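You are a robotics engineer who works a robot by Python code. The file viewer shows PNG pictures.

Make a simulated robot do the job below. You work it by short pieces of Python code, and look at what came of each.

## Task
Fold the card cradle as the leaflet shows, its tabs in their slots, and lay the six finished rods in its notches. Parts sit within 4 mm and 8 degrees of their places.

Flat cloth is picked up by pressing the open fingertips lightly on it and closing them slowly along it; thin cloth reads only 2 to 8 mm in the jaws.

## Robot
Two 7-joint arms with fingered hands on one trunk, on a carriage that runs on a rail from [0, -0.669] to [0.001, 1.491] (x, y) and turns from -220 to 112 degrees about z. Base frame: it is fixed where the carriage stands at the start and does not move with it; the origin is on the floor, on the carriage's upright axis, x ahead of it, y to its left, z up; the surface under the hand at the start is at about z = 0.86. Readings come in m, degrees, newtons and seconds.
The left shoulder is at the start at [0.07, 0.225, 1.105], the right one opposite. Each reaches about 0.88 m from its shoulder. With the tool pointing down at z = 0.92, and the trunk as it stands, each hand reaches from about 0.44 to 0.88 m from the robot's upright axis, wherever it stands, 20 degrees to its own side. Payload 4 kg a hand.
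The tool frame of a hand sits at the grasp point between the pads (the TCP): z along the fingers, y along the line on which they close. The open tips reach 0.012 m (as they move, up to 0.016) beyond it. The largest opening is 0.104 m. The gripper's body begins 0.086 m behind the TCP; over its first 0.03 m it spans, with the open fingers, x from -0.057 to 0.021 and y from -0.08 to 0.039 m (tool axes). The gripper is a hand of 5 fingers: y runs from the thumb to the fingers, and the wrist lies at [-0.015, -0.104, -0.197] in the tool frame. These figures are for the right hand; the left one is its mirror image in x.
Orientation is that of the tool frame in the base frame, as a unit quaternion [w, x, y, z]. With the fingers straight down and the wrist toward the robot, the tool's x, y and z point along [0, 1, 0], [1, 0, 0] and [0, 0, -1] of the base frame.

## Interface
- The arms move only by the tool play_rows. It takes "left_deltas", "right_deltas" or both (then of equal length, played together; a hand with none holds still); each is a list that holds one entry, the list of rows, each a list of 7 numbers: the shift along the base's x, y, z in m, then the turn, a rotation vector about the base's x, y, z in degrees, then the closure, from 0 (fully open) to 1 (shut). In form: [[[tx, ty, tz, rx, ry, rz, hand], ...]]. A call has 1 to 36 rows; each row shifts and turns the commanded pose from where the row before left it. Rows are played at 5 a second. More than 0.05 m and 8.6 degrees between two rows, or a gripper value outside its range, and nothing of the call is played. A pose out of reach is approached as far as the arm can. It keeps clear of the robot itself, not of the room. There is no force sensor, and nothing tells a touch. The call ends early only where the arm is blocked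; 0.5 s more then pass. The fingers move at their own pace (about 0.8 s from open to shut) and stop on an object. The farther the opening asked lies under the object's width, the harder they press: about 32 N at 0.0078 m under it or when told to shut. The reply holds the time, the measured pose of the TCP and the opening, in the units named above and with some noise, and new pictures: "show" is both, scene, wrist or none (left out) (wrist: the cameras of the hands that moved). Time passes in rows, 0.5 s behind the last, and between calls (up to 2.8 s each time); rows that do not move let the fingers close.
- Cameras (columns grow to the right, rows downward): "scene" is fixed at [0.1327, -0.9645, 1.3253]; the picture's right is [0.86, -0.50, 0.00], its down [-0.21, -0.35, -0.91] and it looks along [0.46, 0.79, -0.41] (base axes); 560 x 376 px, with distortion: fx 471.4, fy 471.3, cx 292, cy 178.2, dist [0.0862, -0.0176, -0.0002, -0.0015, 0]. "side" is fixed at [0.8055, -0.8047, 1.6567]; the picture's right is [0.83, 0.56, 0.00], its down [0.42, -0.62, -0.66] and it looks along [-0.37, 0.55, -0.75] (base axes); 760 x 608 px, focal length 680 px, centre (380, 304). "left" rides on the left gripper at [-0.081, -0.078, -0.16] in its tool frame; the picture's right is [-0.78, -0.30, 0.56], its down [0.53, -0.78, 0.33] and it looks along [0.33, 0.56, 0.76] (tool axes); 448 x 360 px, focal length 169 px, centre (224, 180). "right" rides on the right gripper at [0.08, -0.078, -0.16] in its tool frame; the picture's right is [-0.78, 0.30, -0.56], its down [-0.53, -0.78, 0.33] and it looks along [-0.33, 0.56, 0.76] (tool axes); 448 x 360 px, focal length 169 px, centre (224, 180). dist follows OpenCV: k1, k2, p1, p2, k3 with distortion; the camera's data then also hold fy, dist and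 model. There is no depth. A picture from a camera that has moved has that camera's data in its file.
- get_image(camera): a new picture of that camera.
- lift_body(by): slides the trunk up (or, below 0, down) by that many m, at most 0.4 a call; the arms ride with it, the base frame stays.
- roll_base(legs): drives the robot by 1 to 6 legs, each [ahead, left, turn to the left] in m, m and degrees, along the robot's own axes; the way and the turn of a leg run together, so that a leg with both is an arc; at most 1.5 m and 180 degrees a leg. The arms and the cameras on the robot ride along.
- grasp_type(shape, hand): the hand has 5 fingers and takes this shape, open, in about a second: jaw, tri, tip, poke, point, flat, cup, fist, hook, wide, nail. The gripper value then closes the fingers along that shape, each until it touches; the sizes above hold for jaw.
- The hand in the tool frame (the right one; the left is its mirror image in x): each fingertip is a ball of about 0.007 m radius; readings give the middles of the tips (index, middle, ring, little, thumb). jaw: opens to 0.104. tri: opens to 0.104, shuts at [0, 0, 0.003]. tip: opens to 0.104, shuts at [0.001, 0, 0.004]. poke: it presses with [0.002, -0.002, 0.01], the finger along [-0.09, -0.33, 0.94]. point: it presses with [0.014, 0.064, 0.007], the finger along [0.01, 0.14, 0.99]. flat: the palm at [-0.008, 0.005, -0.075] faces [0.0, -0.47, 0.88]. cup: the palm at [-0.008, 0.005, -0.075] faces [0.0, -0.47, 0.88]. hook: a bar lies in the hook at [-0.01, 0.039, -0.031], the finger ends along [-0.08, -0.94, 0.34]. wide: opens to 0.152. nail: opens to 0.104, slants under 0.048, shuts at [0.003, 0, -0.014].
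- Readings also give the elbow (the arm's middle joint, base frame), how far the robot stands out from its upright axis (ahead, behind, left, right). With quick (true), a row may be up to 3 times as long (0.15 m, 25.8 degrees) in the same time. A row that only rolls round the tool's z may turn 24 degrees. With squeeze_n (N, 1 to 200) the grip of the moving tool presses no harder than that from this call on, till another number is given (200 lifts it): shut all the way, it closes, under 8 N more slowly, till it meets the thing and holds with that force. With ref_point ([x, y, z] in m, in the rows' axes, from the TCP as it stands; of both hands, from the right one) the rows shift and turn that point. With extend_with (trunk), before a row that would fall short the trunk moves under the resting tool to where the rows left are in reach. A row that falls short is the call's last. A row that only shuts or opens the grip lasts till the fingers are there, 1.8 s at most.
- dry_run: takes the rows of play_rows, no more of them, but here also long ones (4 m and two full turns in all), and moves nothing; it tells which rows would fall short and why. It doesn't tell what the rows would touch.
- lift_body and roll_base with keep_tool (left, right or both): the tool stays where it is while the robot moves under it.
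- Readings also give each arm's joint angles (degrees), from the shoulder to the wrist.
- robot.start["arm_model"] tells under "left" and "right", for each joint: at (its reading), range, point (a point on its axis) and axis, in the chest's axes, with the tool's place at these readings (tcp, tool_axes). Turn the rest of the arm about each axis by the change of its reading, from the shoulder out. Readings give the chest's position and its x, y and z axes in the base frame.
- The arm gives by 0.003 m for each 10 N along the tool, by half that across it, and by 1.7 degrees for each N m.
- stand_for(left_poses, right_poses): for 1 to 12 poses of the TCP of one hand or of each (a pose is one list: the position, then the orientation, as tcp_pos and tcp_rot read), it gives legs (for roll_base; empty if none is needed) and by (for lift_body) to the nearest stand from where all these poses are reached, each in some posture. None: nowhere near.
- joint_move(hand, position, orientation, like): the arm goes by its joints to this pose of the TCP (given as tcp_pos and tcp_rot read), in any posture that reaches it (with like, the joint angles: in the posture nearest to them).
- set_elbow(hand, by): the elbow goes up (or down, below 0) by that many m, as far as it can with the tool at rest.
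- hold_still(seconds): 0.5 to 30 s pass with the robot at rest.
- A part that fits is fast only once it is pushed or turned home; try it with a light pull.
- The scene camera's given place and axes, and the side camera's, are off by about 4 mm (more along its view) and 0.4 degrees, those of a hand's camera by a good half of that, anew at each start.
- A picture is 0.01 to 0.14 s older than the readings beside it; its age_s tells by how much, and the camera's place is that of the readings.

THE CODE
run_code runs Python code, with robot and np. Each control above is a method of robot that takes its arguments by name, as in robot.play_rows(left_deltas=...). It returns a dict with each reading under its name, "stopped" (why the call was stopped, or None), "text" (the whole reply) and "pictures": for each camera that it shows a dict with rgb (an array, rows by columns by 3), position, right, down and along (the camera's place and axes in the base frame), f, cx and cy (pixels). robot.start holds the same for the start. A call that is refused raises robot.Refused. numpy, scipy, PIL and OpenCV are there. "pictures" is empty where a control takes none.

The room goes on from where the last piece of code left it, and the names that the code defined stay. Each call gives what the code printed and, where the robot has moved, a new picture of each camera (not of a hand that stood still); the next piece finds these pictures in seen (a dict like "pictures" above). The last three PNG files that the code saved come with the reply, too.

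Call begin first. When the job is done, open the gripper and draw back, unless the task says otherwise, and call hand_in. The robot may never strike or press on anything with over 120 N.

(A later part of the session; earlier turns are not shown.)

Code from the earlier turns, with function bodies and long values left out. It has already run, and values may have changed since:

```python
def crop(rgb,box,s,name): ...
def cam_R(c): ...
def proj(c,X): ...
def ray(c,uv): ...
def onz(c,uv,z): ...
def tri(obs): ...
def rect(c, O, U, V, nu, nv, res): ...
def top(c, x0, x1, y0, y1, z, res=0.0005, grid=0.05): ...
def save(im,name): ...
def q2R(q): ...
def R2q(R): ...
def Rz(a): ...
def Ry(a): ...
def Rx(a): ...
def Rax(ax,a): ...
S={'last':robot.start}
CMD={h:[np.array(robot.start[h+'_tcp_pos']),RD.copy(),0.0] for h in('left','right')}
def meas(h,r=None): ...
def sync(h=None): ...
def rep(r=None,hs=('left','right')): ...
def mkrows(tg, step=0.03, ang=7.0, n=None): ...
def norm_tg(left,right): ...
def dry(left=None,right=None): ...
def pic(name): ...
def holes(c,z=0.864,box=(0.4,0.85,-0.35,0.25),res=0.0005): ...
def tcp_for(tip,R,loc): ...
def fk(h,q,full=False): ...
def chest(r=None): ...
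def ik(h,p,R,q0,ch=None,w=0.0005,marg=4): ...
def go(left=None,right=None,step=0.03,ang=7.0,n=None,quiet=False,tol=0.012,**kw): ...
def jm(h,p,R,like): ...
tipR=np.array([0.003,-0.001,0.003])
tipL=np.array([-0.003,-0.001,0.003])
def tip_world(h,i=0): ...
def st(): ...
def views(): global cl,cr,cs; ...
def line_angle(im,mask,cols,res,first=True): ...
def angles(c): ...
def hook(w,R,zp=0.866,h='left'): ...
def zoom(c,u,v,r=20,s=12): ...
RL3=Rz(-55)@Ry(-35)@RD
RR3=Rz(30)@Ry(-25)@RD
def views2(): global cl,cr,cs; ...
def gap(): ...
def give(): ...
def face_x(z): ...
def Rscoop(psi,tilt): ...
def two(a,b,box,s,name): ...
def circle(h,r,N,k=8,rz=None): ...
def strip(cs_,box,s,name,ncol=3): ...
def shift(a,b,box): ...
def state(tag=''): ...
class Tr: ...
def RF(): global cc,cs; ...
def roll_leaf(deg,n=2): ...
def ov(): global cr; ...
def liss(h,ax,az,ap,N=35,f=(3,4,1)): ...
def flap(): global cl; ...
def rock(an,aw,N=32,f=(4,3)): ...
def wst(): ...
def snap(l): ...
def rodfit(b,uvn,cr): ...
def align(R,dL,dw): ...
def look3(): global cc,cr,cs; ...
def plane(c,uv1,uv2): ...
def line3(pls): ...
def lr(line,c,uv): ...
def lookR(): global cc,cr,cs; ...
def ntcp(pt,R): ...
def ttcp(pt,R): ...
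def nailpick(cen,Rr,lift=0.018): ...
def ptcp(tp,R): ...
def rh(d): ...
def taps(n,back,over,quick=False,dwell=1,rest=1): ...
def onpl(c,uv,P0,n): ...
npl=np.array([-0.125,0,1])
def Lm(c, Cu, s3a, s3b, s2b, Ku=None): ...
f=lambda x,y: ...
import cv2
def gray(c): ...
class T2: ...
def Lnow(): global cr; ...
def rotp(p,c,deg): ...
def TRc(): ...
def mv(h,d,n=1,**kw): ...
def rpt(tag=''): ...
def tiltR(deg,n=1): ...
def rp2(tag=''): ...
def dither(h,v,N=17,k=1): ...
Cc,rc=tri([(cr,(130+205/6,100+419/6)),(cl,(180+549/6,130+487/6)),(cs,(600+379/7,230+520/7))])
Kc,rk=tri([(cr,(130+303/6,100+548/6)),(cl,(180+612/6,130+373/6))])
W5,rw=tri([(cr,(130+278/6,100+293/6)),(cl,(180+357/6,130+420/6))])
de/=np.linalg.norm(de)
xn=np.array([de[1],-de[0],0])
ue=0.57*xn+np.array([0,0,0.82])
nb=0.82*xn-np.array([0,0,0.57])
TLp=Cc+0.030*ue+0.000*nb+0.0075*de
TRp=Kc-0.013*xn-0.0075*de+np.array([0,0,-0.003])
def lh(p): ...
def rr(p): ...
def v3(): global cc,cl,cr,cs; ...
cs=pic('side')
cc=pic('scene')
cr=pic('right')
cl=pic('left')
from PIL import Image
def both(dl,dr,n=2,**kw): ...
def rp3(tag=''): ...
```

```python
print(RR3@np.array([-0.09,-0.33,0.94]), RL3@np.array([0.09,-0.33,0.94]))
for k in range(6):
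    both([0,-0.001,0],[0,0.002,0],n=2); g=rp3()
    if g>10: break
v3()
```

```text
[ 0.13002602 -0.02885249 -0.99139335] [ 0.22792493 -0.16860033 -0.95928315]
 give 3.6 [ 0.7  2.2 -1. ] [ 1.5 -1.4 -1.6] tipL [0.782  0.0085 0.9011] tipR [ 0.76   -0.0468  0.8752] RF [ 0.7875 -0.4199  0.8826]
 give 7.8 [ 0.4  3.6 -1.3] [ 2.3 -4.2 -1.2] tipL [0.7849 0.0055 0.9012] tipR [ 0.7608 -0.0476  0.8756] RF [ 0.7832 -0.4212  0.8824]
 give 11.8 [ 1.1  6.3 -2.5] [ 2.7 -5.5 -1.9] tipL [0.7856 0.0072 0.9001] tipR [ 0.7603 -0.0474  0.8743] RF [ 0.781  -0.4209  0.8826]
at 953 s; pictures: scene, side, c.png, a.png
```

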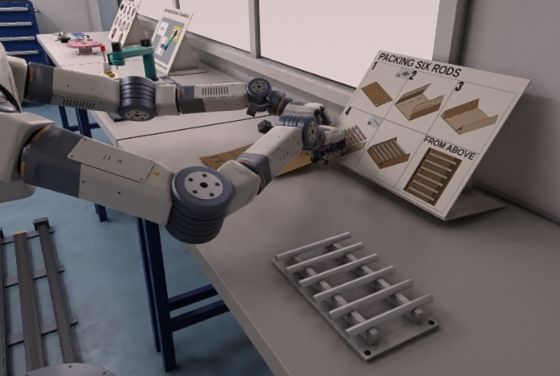

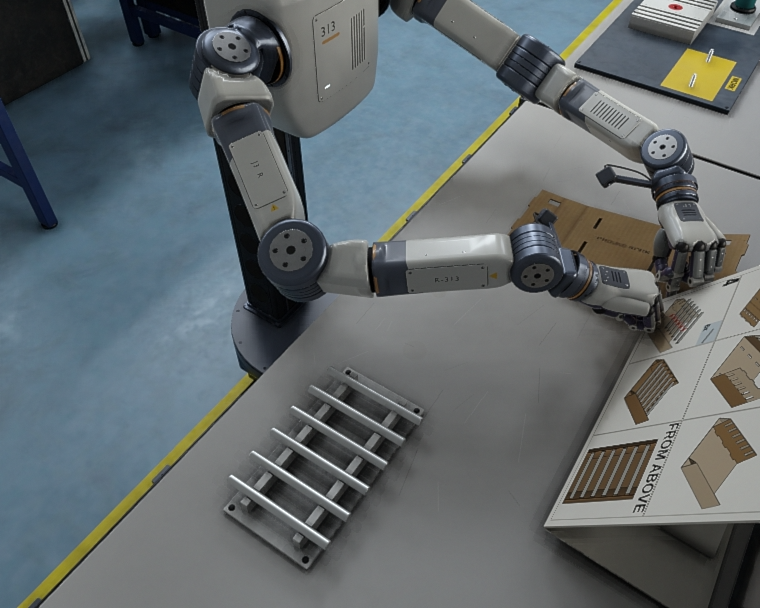

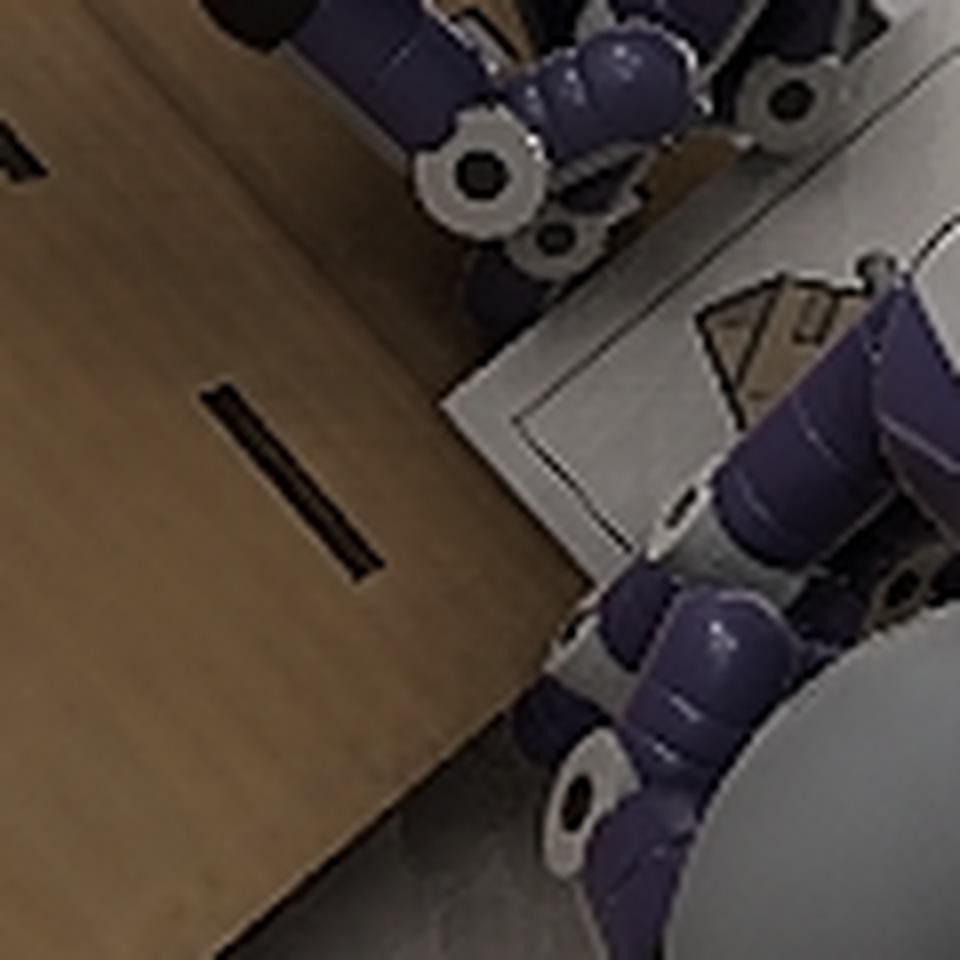

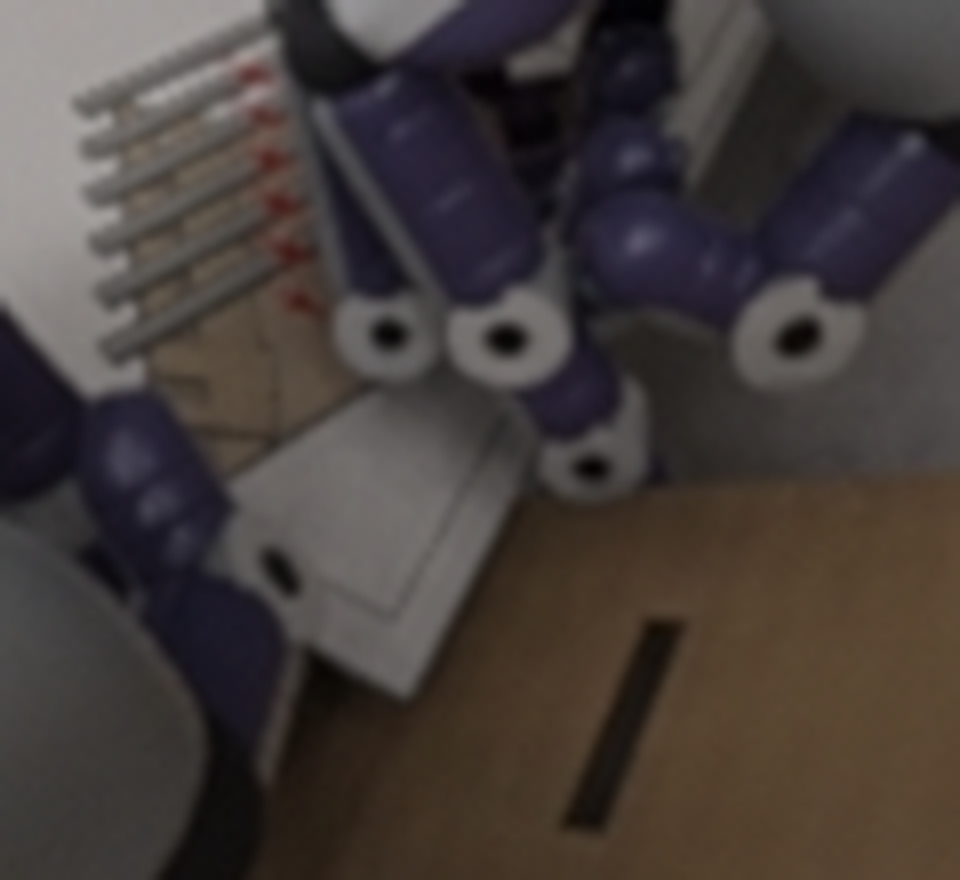

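```python
for k in range(4):
    both([0,0,-0.003],[0,0,-0.001],n=2); g=rp3()
v3()
```

```text
give 11.8 [1.4 6.3 0. ] [ 2.7 -5.5 -1.4] tipL [0.7859 0.0072 0.8995] tipR [ 0.7603 -0.0474  0.8738] RF [ 0.7809 -0.4211  0.8821]
 give 10.5 [1.  5.7 3.2] [ 3.  -4.8 -0.4] tipL [0.7855 0.0066 0.8997] tipR [ 0.7612 -0.0467  0.8735] RF [ 0.7808 -0.4209  0.8816]
 give 11.7 [0.8 5.9 5.6] [ 1.2 -5.8 -1.4] tipL [0.7853 0.0068 0.8991] tipR [ 0.7594 -0.0477  0.8715] RF [ 0.7807 -0.4209  0.8813]
 give 11.7 [0.6 6.  8.2] [ 1.5 -5.7 -0.6] tipL [0.7851 0.0069 0.8987] tipR [ 0.7597 -0.0476  0.8713] RF [ 0.7807 -0.4208  0.8811]
at 956 s; pictures: scene, side, c.png, a.png
```

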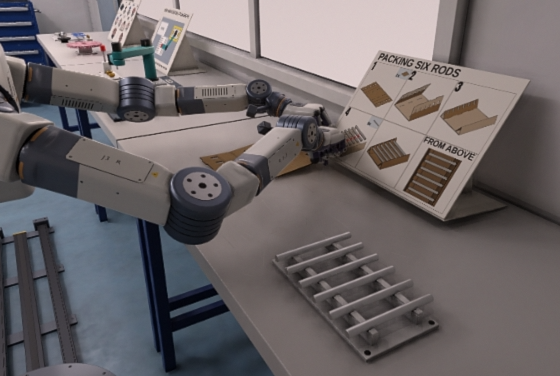

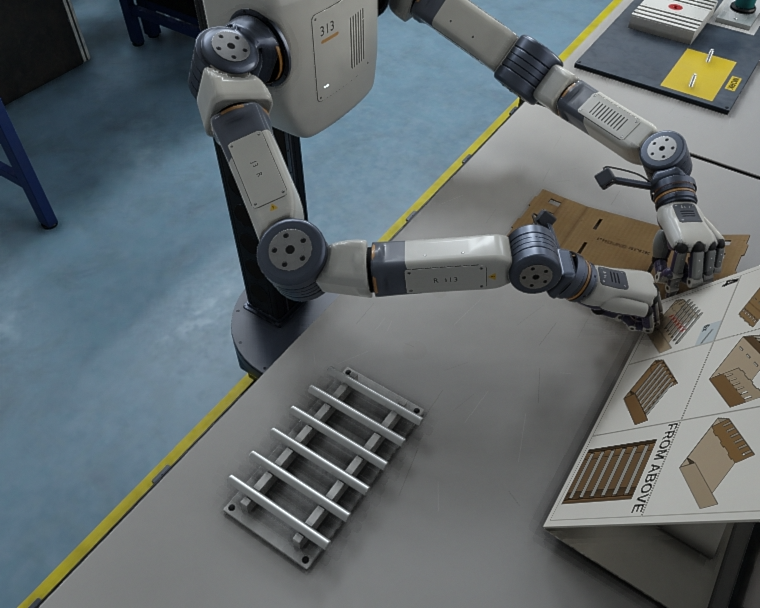

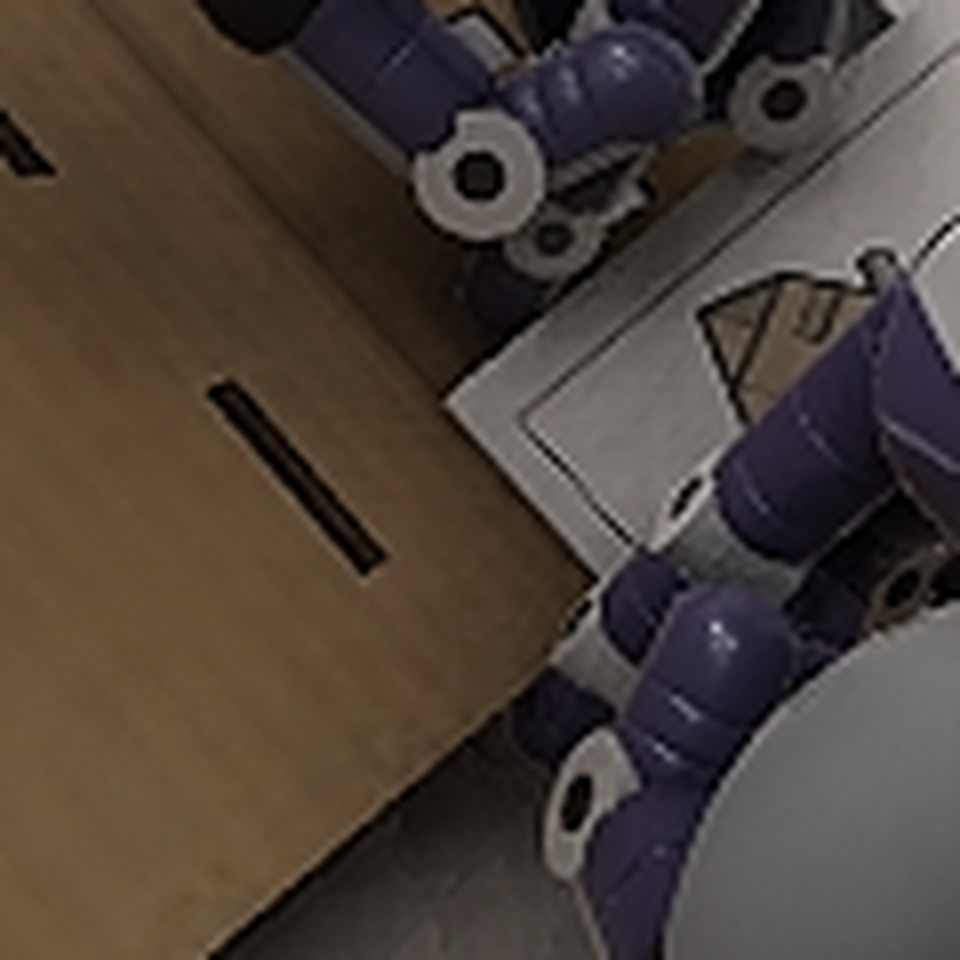

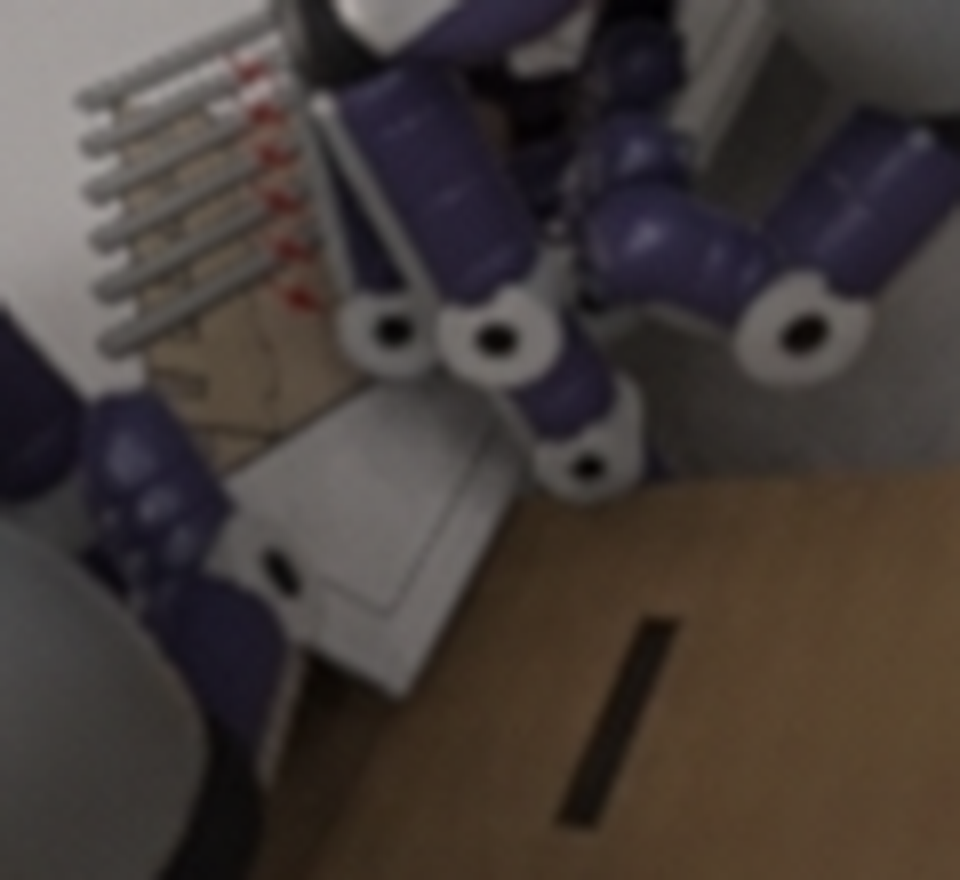

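```python
for k in range(2):
    both([0,0,-0.003],[0,0,0.001],n=2); g=rp3()
S['last']=robot.hold_still(seconds=2); rp3('hold')
print(S['last']['left_fingertips'][0],S['last']['right_fingertips'][0])
cr=pic('right');cl=pic('left');cs=pic('side');cc=pic('scene')
crop(cr['rgb'],(170,120,250,220),10,'c.png'); crop(cs['rgb'],(630,220,760,340),8,'a.png')
```

```text
give 11.8 [ 0.4  6.  11.1] [ 1.1 -5.8 -1.5] tipL [0.7849 0.0069 0.8986] tipR [ 0.7586 -0.0474  0.8728] RF [ 0.7807 -0.4208  0.8811]
 give 10.7 [ 0.8  5.6 14.1] [ 2.8 -5.1 -0.6] tipL [0.7853 0.0065 0.8986] tipR [ 0.7593 -0.0467  0.874 ] RF [ 0.7807 -0.4208  0.881 ]
hold give 8.8 [ 0.7  5.5 14. ] [ 0.6 -3.3  0.3] tipL [0.7852 0.0064 0.8985] tipR [ 0.7493 -0.0489  0.8744] RF [ 0.7806 -0.4209  0.8808]
[-0.004, -0.008, 0.0001] [0.0036, -0.0088, -0.0008]
at 960 s; pictures: scene, side, c.png, a.png
```

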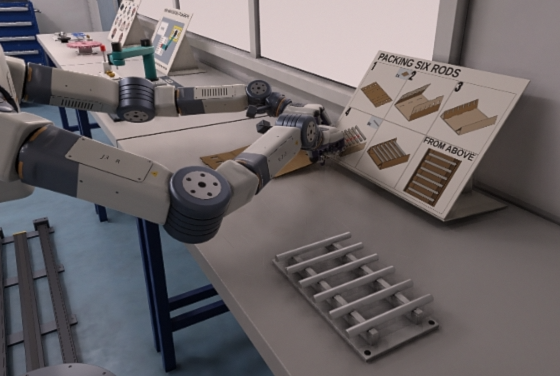

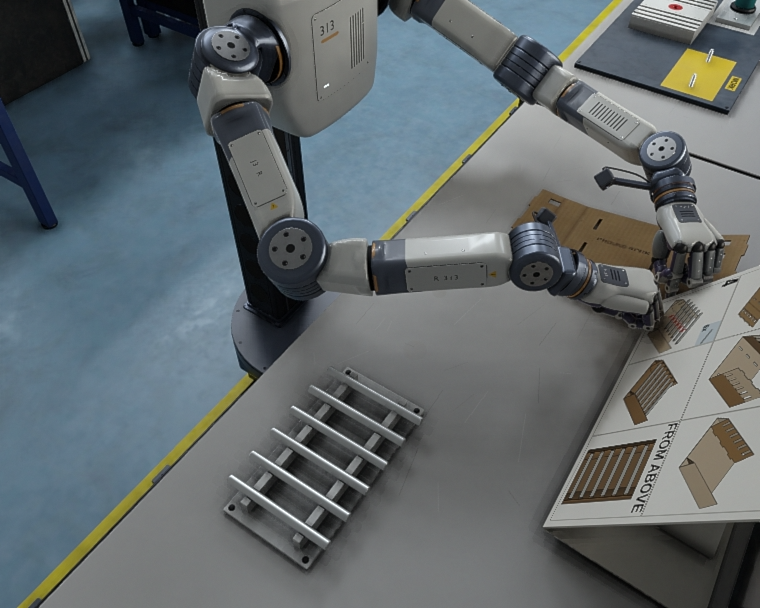

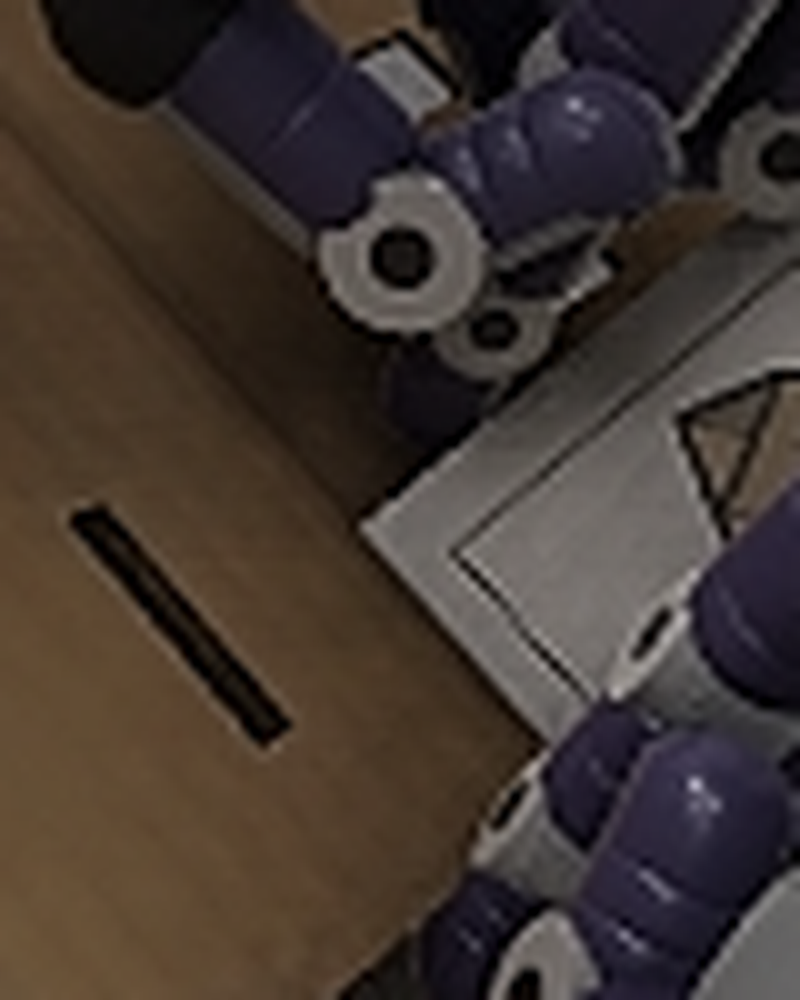

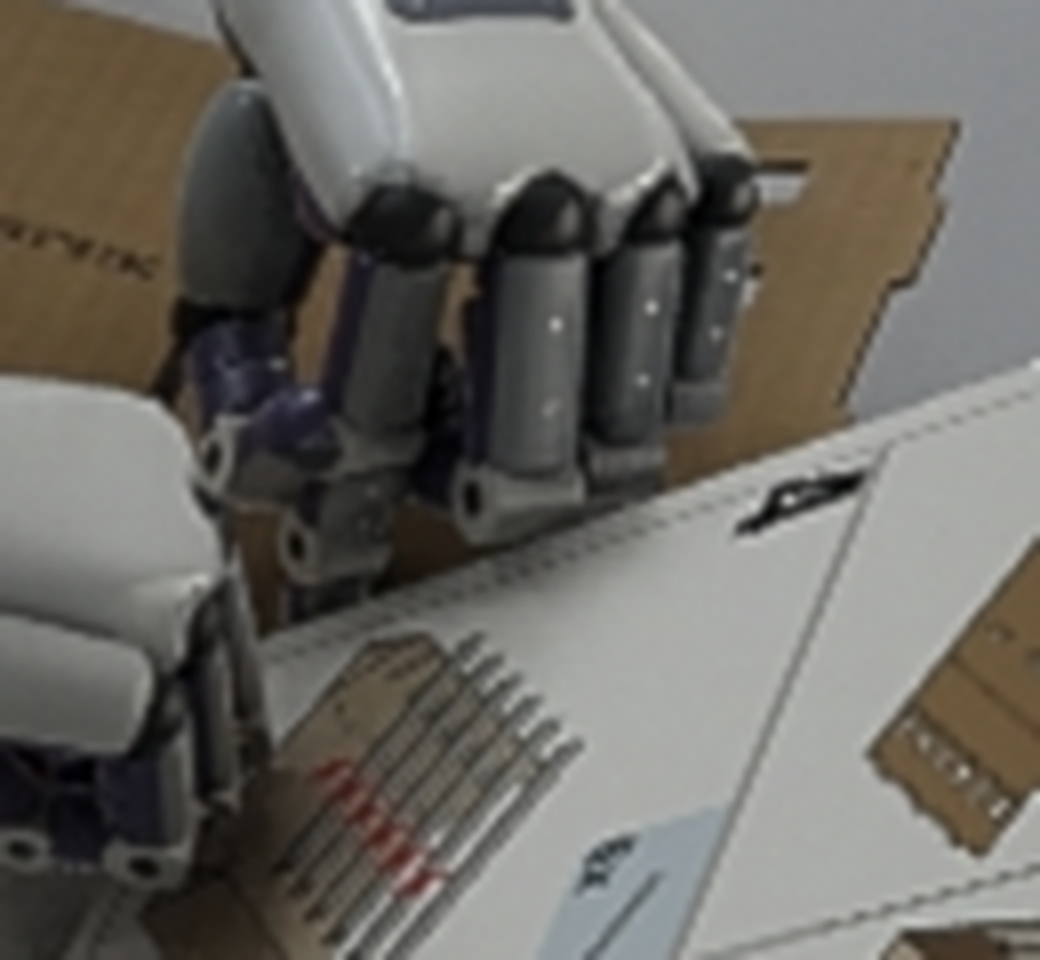

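```python
both([0,0,0.012],[0,0,0],n=3); rp3('up')
both([0,0.005,0],[0,-0.004,0],n=3); rp3('relax')
both([0,0.002,0],[0,0,0],n=2); rp3('off edge')
for k in range(4):
    both([0,0,-0.002],[0,0,0],n=2); rp3('down')
v3()
```

```text
up give 10.1 [1.6 5.9 2. ] [ 2.2 -4.2  0.3] tipL [0.7861 0.0068 0.8985] tipR [ 0.7501 -0.05    0.8748] RF [ 0.7803 -0.4217  0.8813]
relax give -0.2 [-0.2  0.4  2.6] [ 1.5  0.6 -0.8] tipL [0.786  0.0059 0.9   ] tipR [ 0.7504 -0.0478  0.8731] RF [ 0.7803 -0.4217  0.8813]
off edge give -1.7 [-0.6 -1.4  2.5] [ 1.1  0.3 -0.9] tipL [0.7856 0.0061 0.8999] tipR [ 0.7507 -0.048   0.8737] RF [ 0.7803 -0.4215  0.8814]
down give -0.4 [-0.1 -0.2  3.7] [ 1.5  0.2 -0.6] tipL [0.7864 0.0064 0.8985] tipR [ 0.7514 -0.0474  0.875 ] RF [ 0.7803 -0.4215  0.8814]
down give 0.5 [-1.8  0.9  4.2] [ 1.3  0.4 -0.2] tipL [0.785  0.007  0.8974] tipR [ 0.7518 -0.0479  0.874 ] RF [ 0.7804 -0.4215  0.8813]
down give 1.5 [-1.7  0.8  6.1] [ 0.6 -0.7 -1.1] tipL [0.7851 0.0069 0.8973] tipR [ 0.7511 -0.049   0.8731] RF [ 0.7803 -0.4215  0.8813]
down give 1.5 [-1.7  0.8  8. ] [ 0.2 -0.7 -0.9] tipL [0.7851 0.0069 0.8972] tipR [ 0.7502 -0.0489  0.8745] RF [ 0.7804 -0.4215  0.8812]
at 967 s; pictures: scene, side, c.png, a.png
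```

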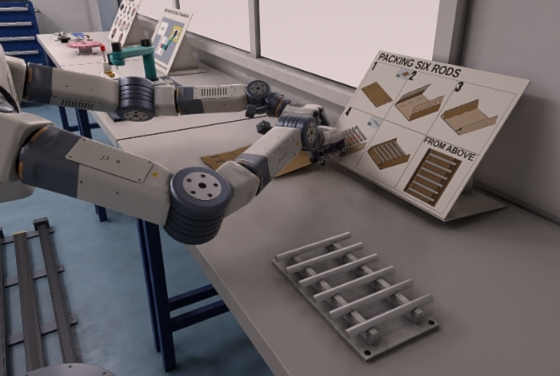

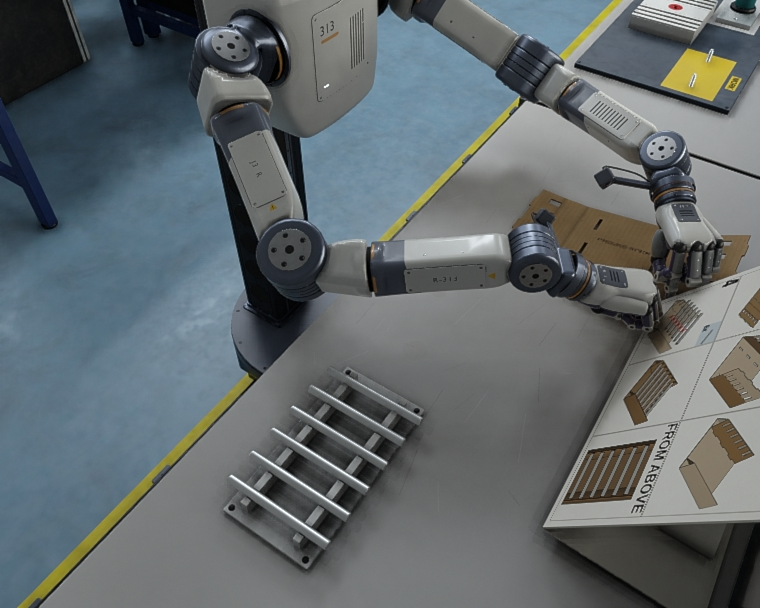

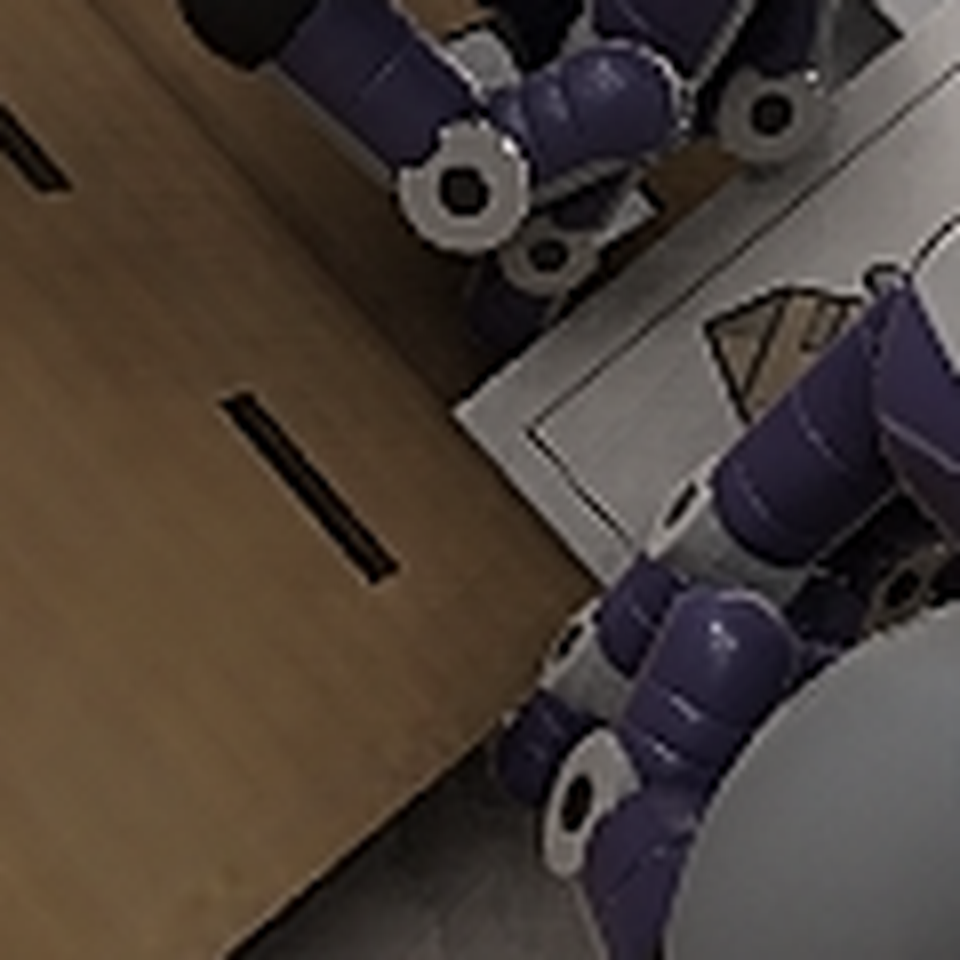

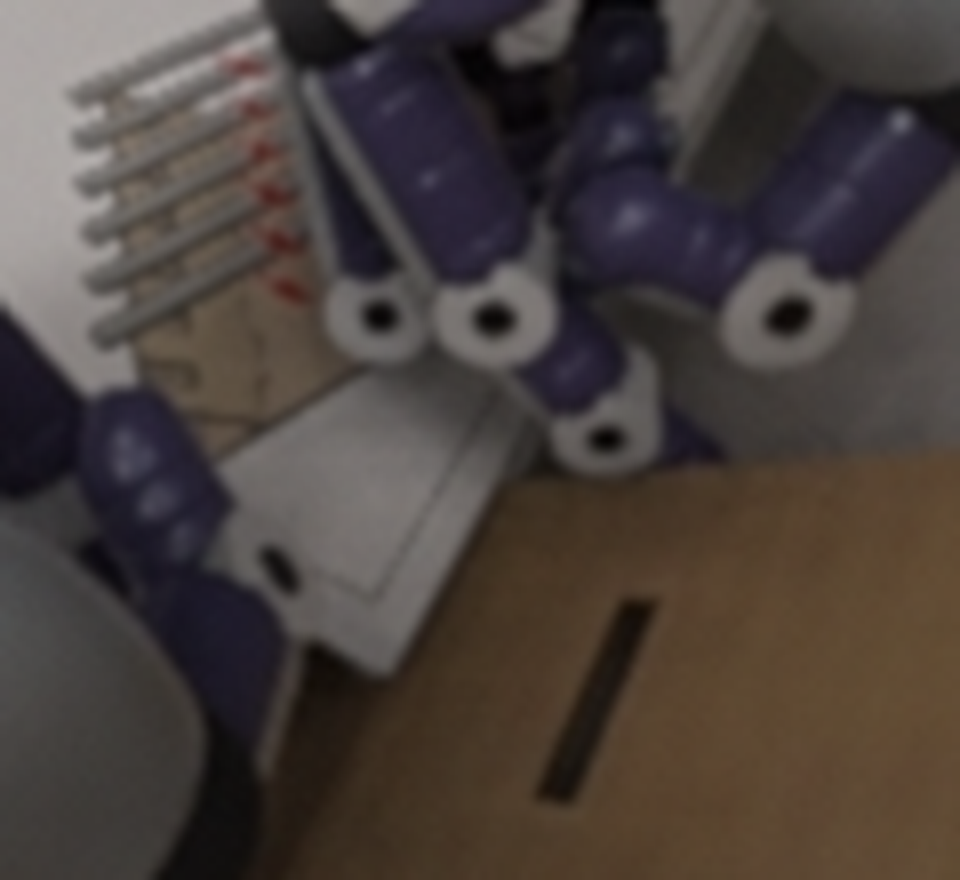

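```python
def tension(target=10,maxit=6,share=0.5):
    for k in range(maxit):
        g=give()[0]
        if abs(g-target)<1.5: break
        d=np.clip((target-g)/1000,-0.004,0.004)
        both([0,-d*share,0],[0,d*(1-share),0],n=2)
    return give()[0]
def pattern(fl,fr,N=36):
    # fl, fr: functions of t in [0,1] -> offset (closed loop)
    rows={}
    for h,f in (('left',fl),('right',fr)):
        P_=[np.array(f(i/N),float) for i in range(N+1)]
        rows[h+'_deltas']=[[list(P_[i+1]-P_[i])+[0,0,0,CMD[h][2]] for i in range(N)]]
    r=robot.play_rows(**rows); S['last']=r
    if r['stopped'] or 'short' in r['text']:
        print('STOPPED',r['text']); sync('left'); sync('right'); raise RuntimeError('stopped')
    return r
both([0,0,0.006],[0,0,0.003],n=2); rp3('up')
tension(10); rp3('tension')
sn=lambda t,k=1,ph=0: np.sin(2*np.pi*k*t+ph)-np.sin(ph)
pattern(lambda t:[0,0,0.004*sn(t,2)],lambda t:[0,0,0.004*sn(t,2)]); rp3('inphase')
pattern(lambda t:[0,0,0.004*sn(t,2)],lambda t:[0,0,-0.004*sn(t,2)]); rp3('anti')
v3()
```

```text
up give 2.5 [-1.7  0.8  2.3] [ 3.5 -1.7 -2. ] tipL [0.785  0.0069 0.8976] tipR [ 0.7553 -0.0505  0.875 ] RF [ 0.7803 -0.4215  0.8813]
tension give 9.7 [-0.9  4.9  3.9] [ 2.6 -4.8 -2.1] tipL [0.7852 0.0061 0.8986] tipR [ 0.7522 -0.049   0.8756] RF [ 0.7803 -0.4217  0.8812]
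inphase give 6.3 [0.  2.8 2.7] [ 1.7 -3.5 -2.1] tipL [0.7861 0.004  0.8974] tipR [ 0.7502 -0.0474  0.8765] RF [ 0.7789 -0.4212  0.8811]
anti give 5.9 [0.2 2.7 2.8] [ 2.6 -3.2 -0.4] tipL [0.7851 0.0057 0.898 ] tipR [ 0.7511 -0.0471  0.8782] RF [ 0.7789 -0.4213  0.8809]
at 987 s; pictures: scene, side, c.png, a.png
```

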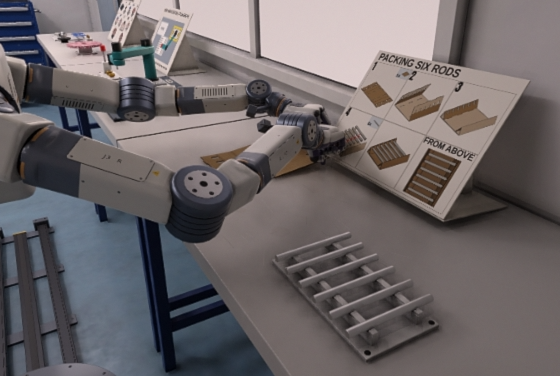

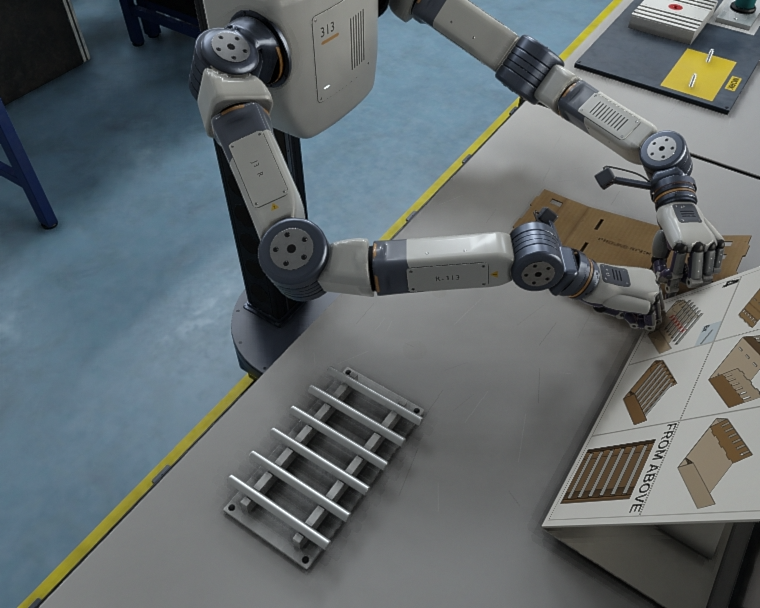

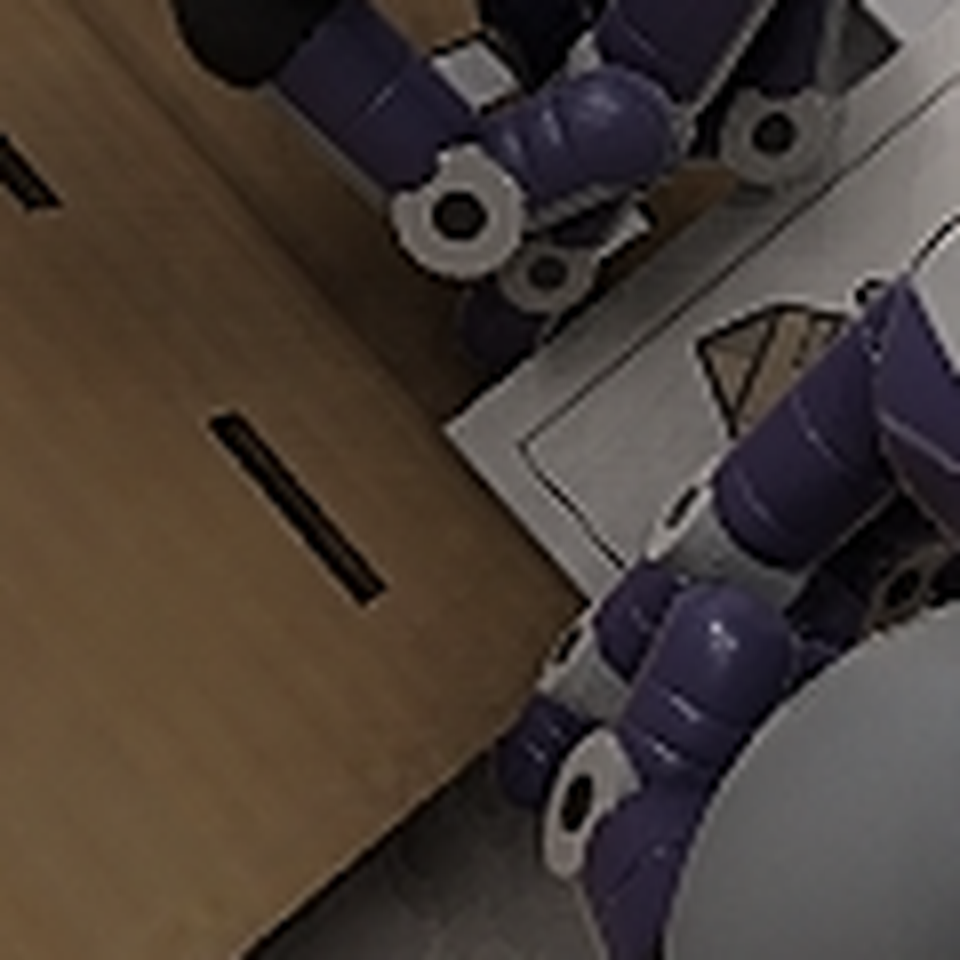

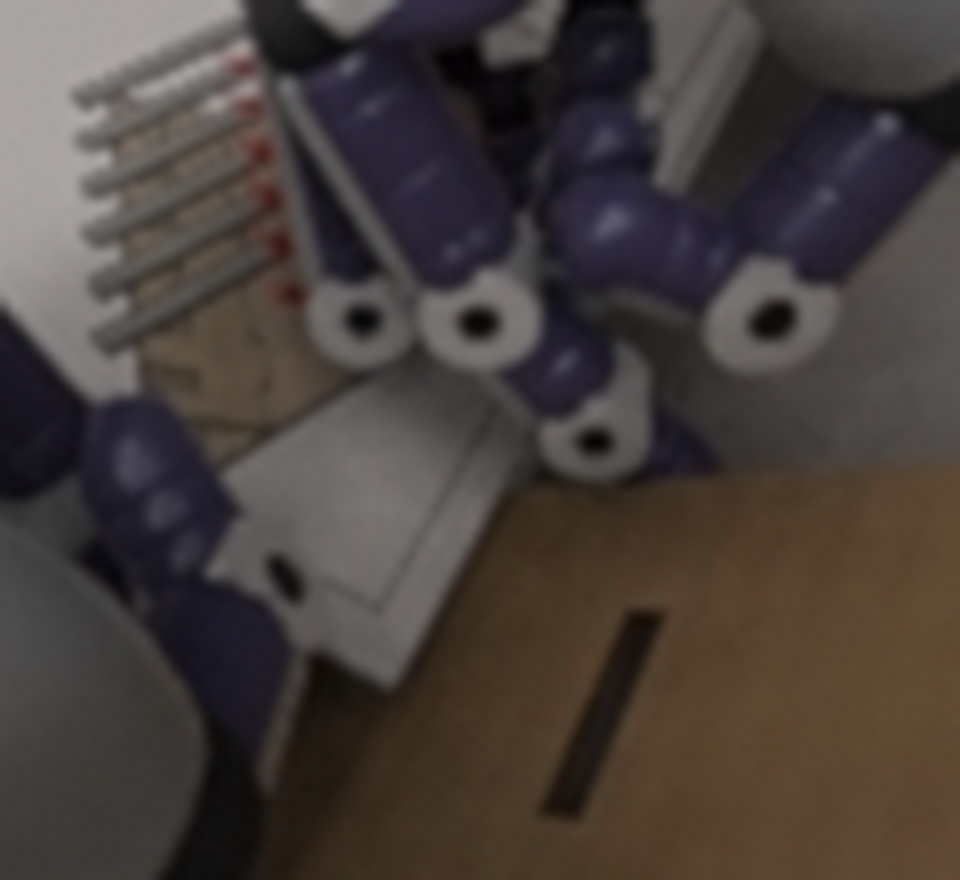

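```python
cr=pic('right')
kC=T2(cr,(205.3,173.3),5); k3a=T2(cr,(177.6,172),6); k3b=T2(cr,(196,194.4),6); k2b=T2(cr,(155.2,144.3),6)
print(npl)
for k in range(3): print(Lnow())
im=cr['rgb'].copy()
z=zoom(cr,185,170,40,12)
for t in (kC,k3a,k3b,k2b):
    u,v=t(cr); cv2.circle(z,(int((u-145+0.5)*12),int((v-130+0.5)*12)),4,(255,0,0),1)
save(z,'a.png')
```

```text
[-0.125  0.     1.   ]
(1.8, array([ 0.7737, -0.0019,  0.8883]), 1.0)
(1.8, array([ 0.7737, -0.0019,  0.8883]), 1.0)
(1.8, array([ 0.7737, -0.0019,  0.8883]), 1.0)
at 987 s; pictures: a.png
```

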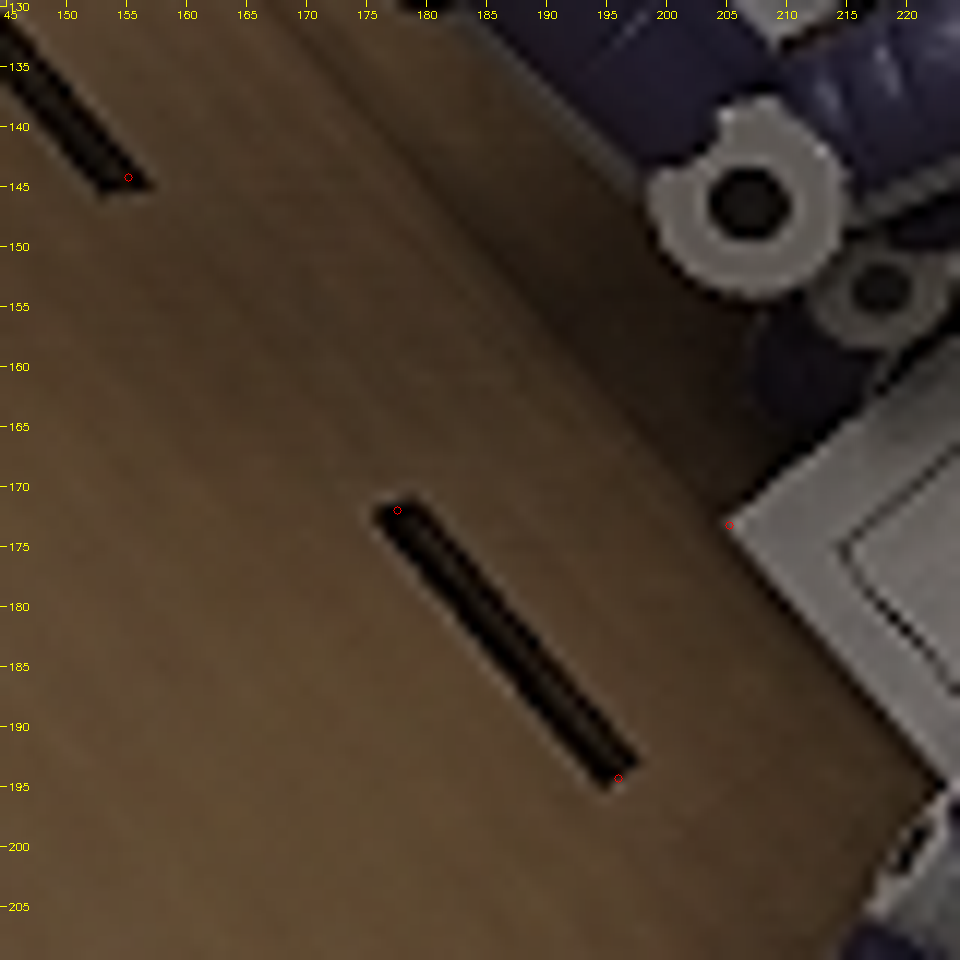

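```python
def rp4(tag=''):
    g=give(); L=Lnow()
    print(tag,'give',g[0],g[1],g[2],'L',L[0],L[1],L[2],'tL',np.round(tip_world('left',0),4),'tR',np.round(tip_world('right',0),4),'RF',RF())
    return L
tension(14); rp4('T14')
S['last']=robot.hold_still(seconds=3); rp4('hold')
both([0,0,0.006],[0,0,0.002],n=4); rp4('lift')
both([0,0,0.003],[0,0,0.003],n=4); rp4('lift2')
S['last']=robot.hold_still(seconds=3); rp4('hold')
for k in range(5):
    both([0,0,-0.003],[0,0,-0.002],n=2); rp4('lower')
v3()
```

```text
T14 give 13.6 [0.4 7.5 3.4] [ 2.9 -6.1 -0.5] L 1.8 [ 0.7727 -0.0009  0.889 ] 0.97 tL [0.7843 0.0059 0.8984] tR [ 0.7518 -0.0472  0.8787] RF [ 0.7788 -0.4213  0.8808]
hold give 13.7 [0.4 7.5 3.4] [ 2.7 -6.2 -0.5] L 1.75 [ 0.7727 -0.0009  0.8893] 0.98 tL [0.7843 0.0059 0.8984] tR [ 0.752  -0.0469  0.877 ] RF [ 0.7789 -0.4214  0.8809]
lift give 13.0 [ 1.6  6.3 -2.7] [ 2.6 -6.7 -4.4] L 1.75 [ 7.727e-01 -7.000e-04  8.893e-01] 0.98 tL [0.7858 0.0061 0.8975] tR [ 0.7519 -0.0474  0.8751] RF [ 0.7782 -0.4214  0.881 ]
lift2 give 13.6 [ 2.2  6.9 -3. ] [ 3.2 -6.7 -4.2] L 2.0 [ 0.7743 -0.0017  0.8919] 0.97 tL [0.7864 0.0067 0.9003] tR [ 0.7525 -0.0474  0.8783] RF [ 0.7687 -0.421   0.8804]
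hold give 13.6 [ 2.1  7.  -3.2] [ 3.2 -6.6 -4.4] L 2.1 [ 0.7755 -0.0014  0.891 ] 0.96 tL [0.7863 0.0068 0.9001] tR [ 0.7525 -0.0473  0.8781] RF [ 0.7679 -0.4211  0.8805]
lower give 11.1 [ 2.3  5.4 -1.8] [ 3.6 -5.7 -2.6] L 1.7 [ 7.757e-01 -2.000e-04  8.884e-01] 0.97 tL [0.7865 0.0052 0.8984] tR [ 0.7529 -0.0464  0.8779] RF [ 0.7668 -0.4213  0.8817]
lower give 11.7 [1.8 5.6 1.8] [ 3.6 -6.1 -3. ] L 1.85 [ 0.7751 -0.0018  0.8889] 0.97 tL [0.7864 0.0044 0.9004] tR [ 0.7515 -0.0474  0.8752] RF [ 0.7666 -0.4212  0.8811]
lower give 11.8 [1.6 5.7 4.5] [ 3.6 -6.1 -1.4] L 1.5 [ 7.746e-01 -8.000e-04  8.884e-01] 0.97 tL [0.7862 0.0045 0.9001] tR [ 0.7524 -0.0473  0.8761] RF [ 0.7665 -0.4211  0.8809]
lower give 11.8 [1.6 5.7 7.3] [ 3.8 -6.1  1.7] L 1.7 [ 0.7756 -0.0009  0.8856] 0.97 tL [0.7862 0.0045 0.8999] tR [ 0.7526 -0.0472  0.8774] RF [ 0.7664 -0.421   0.8808]
lower give 12.6 [0.9 6.4 8.6] [ 3.7 -6.2  3.3] L 1.65 [ 7.755e-01 -6.000e-04  8.865e-01] 0.97 tL [0.7855 0.0052 0.8982] tR [ 0.7525 -0.0461  0.8768] RF [ 0.7664 -0.421   0.8806]
at 1002 s; pictures: scene, side, c.png, a.png
```

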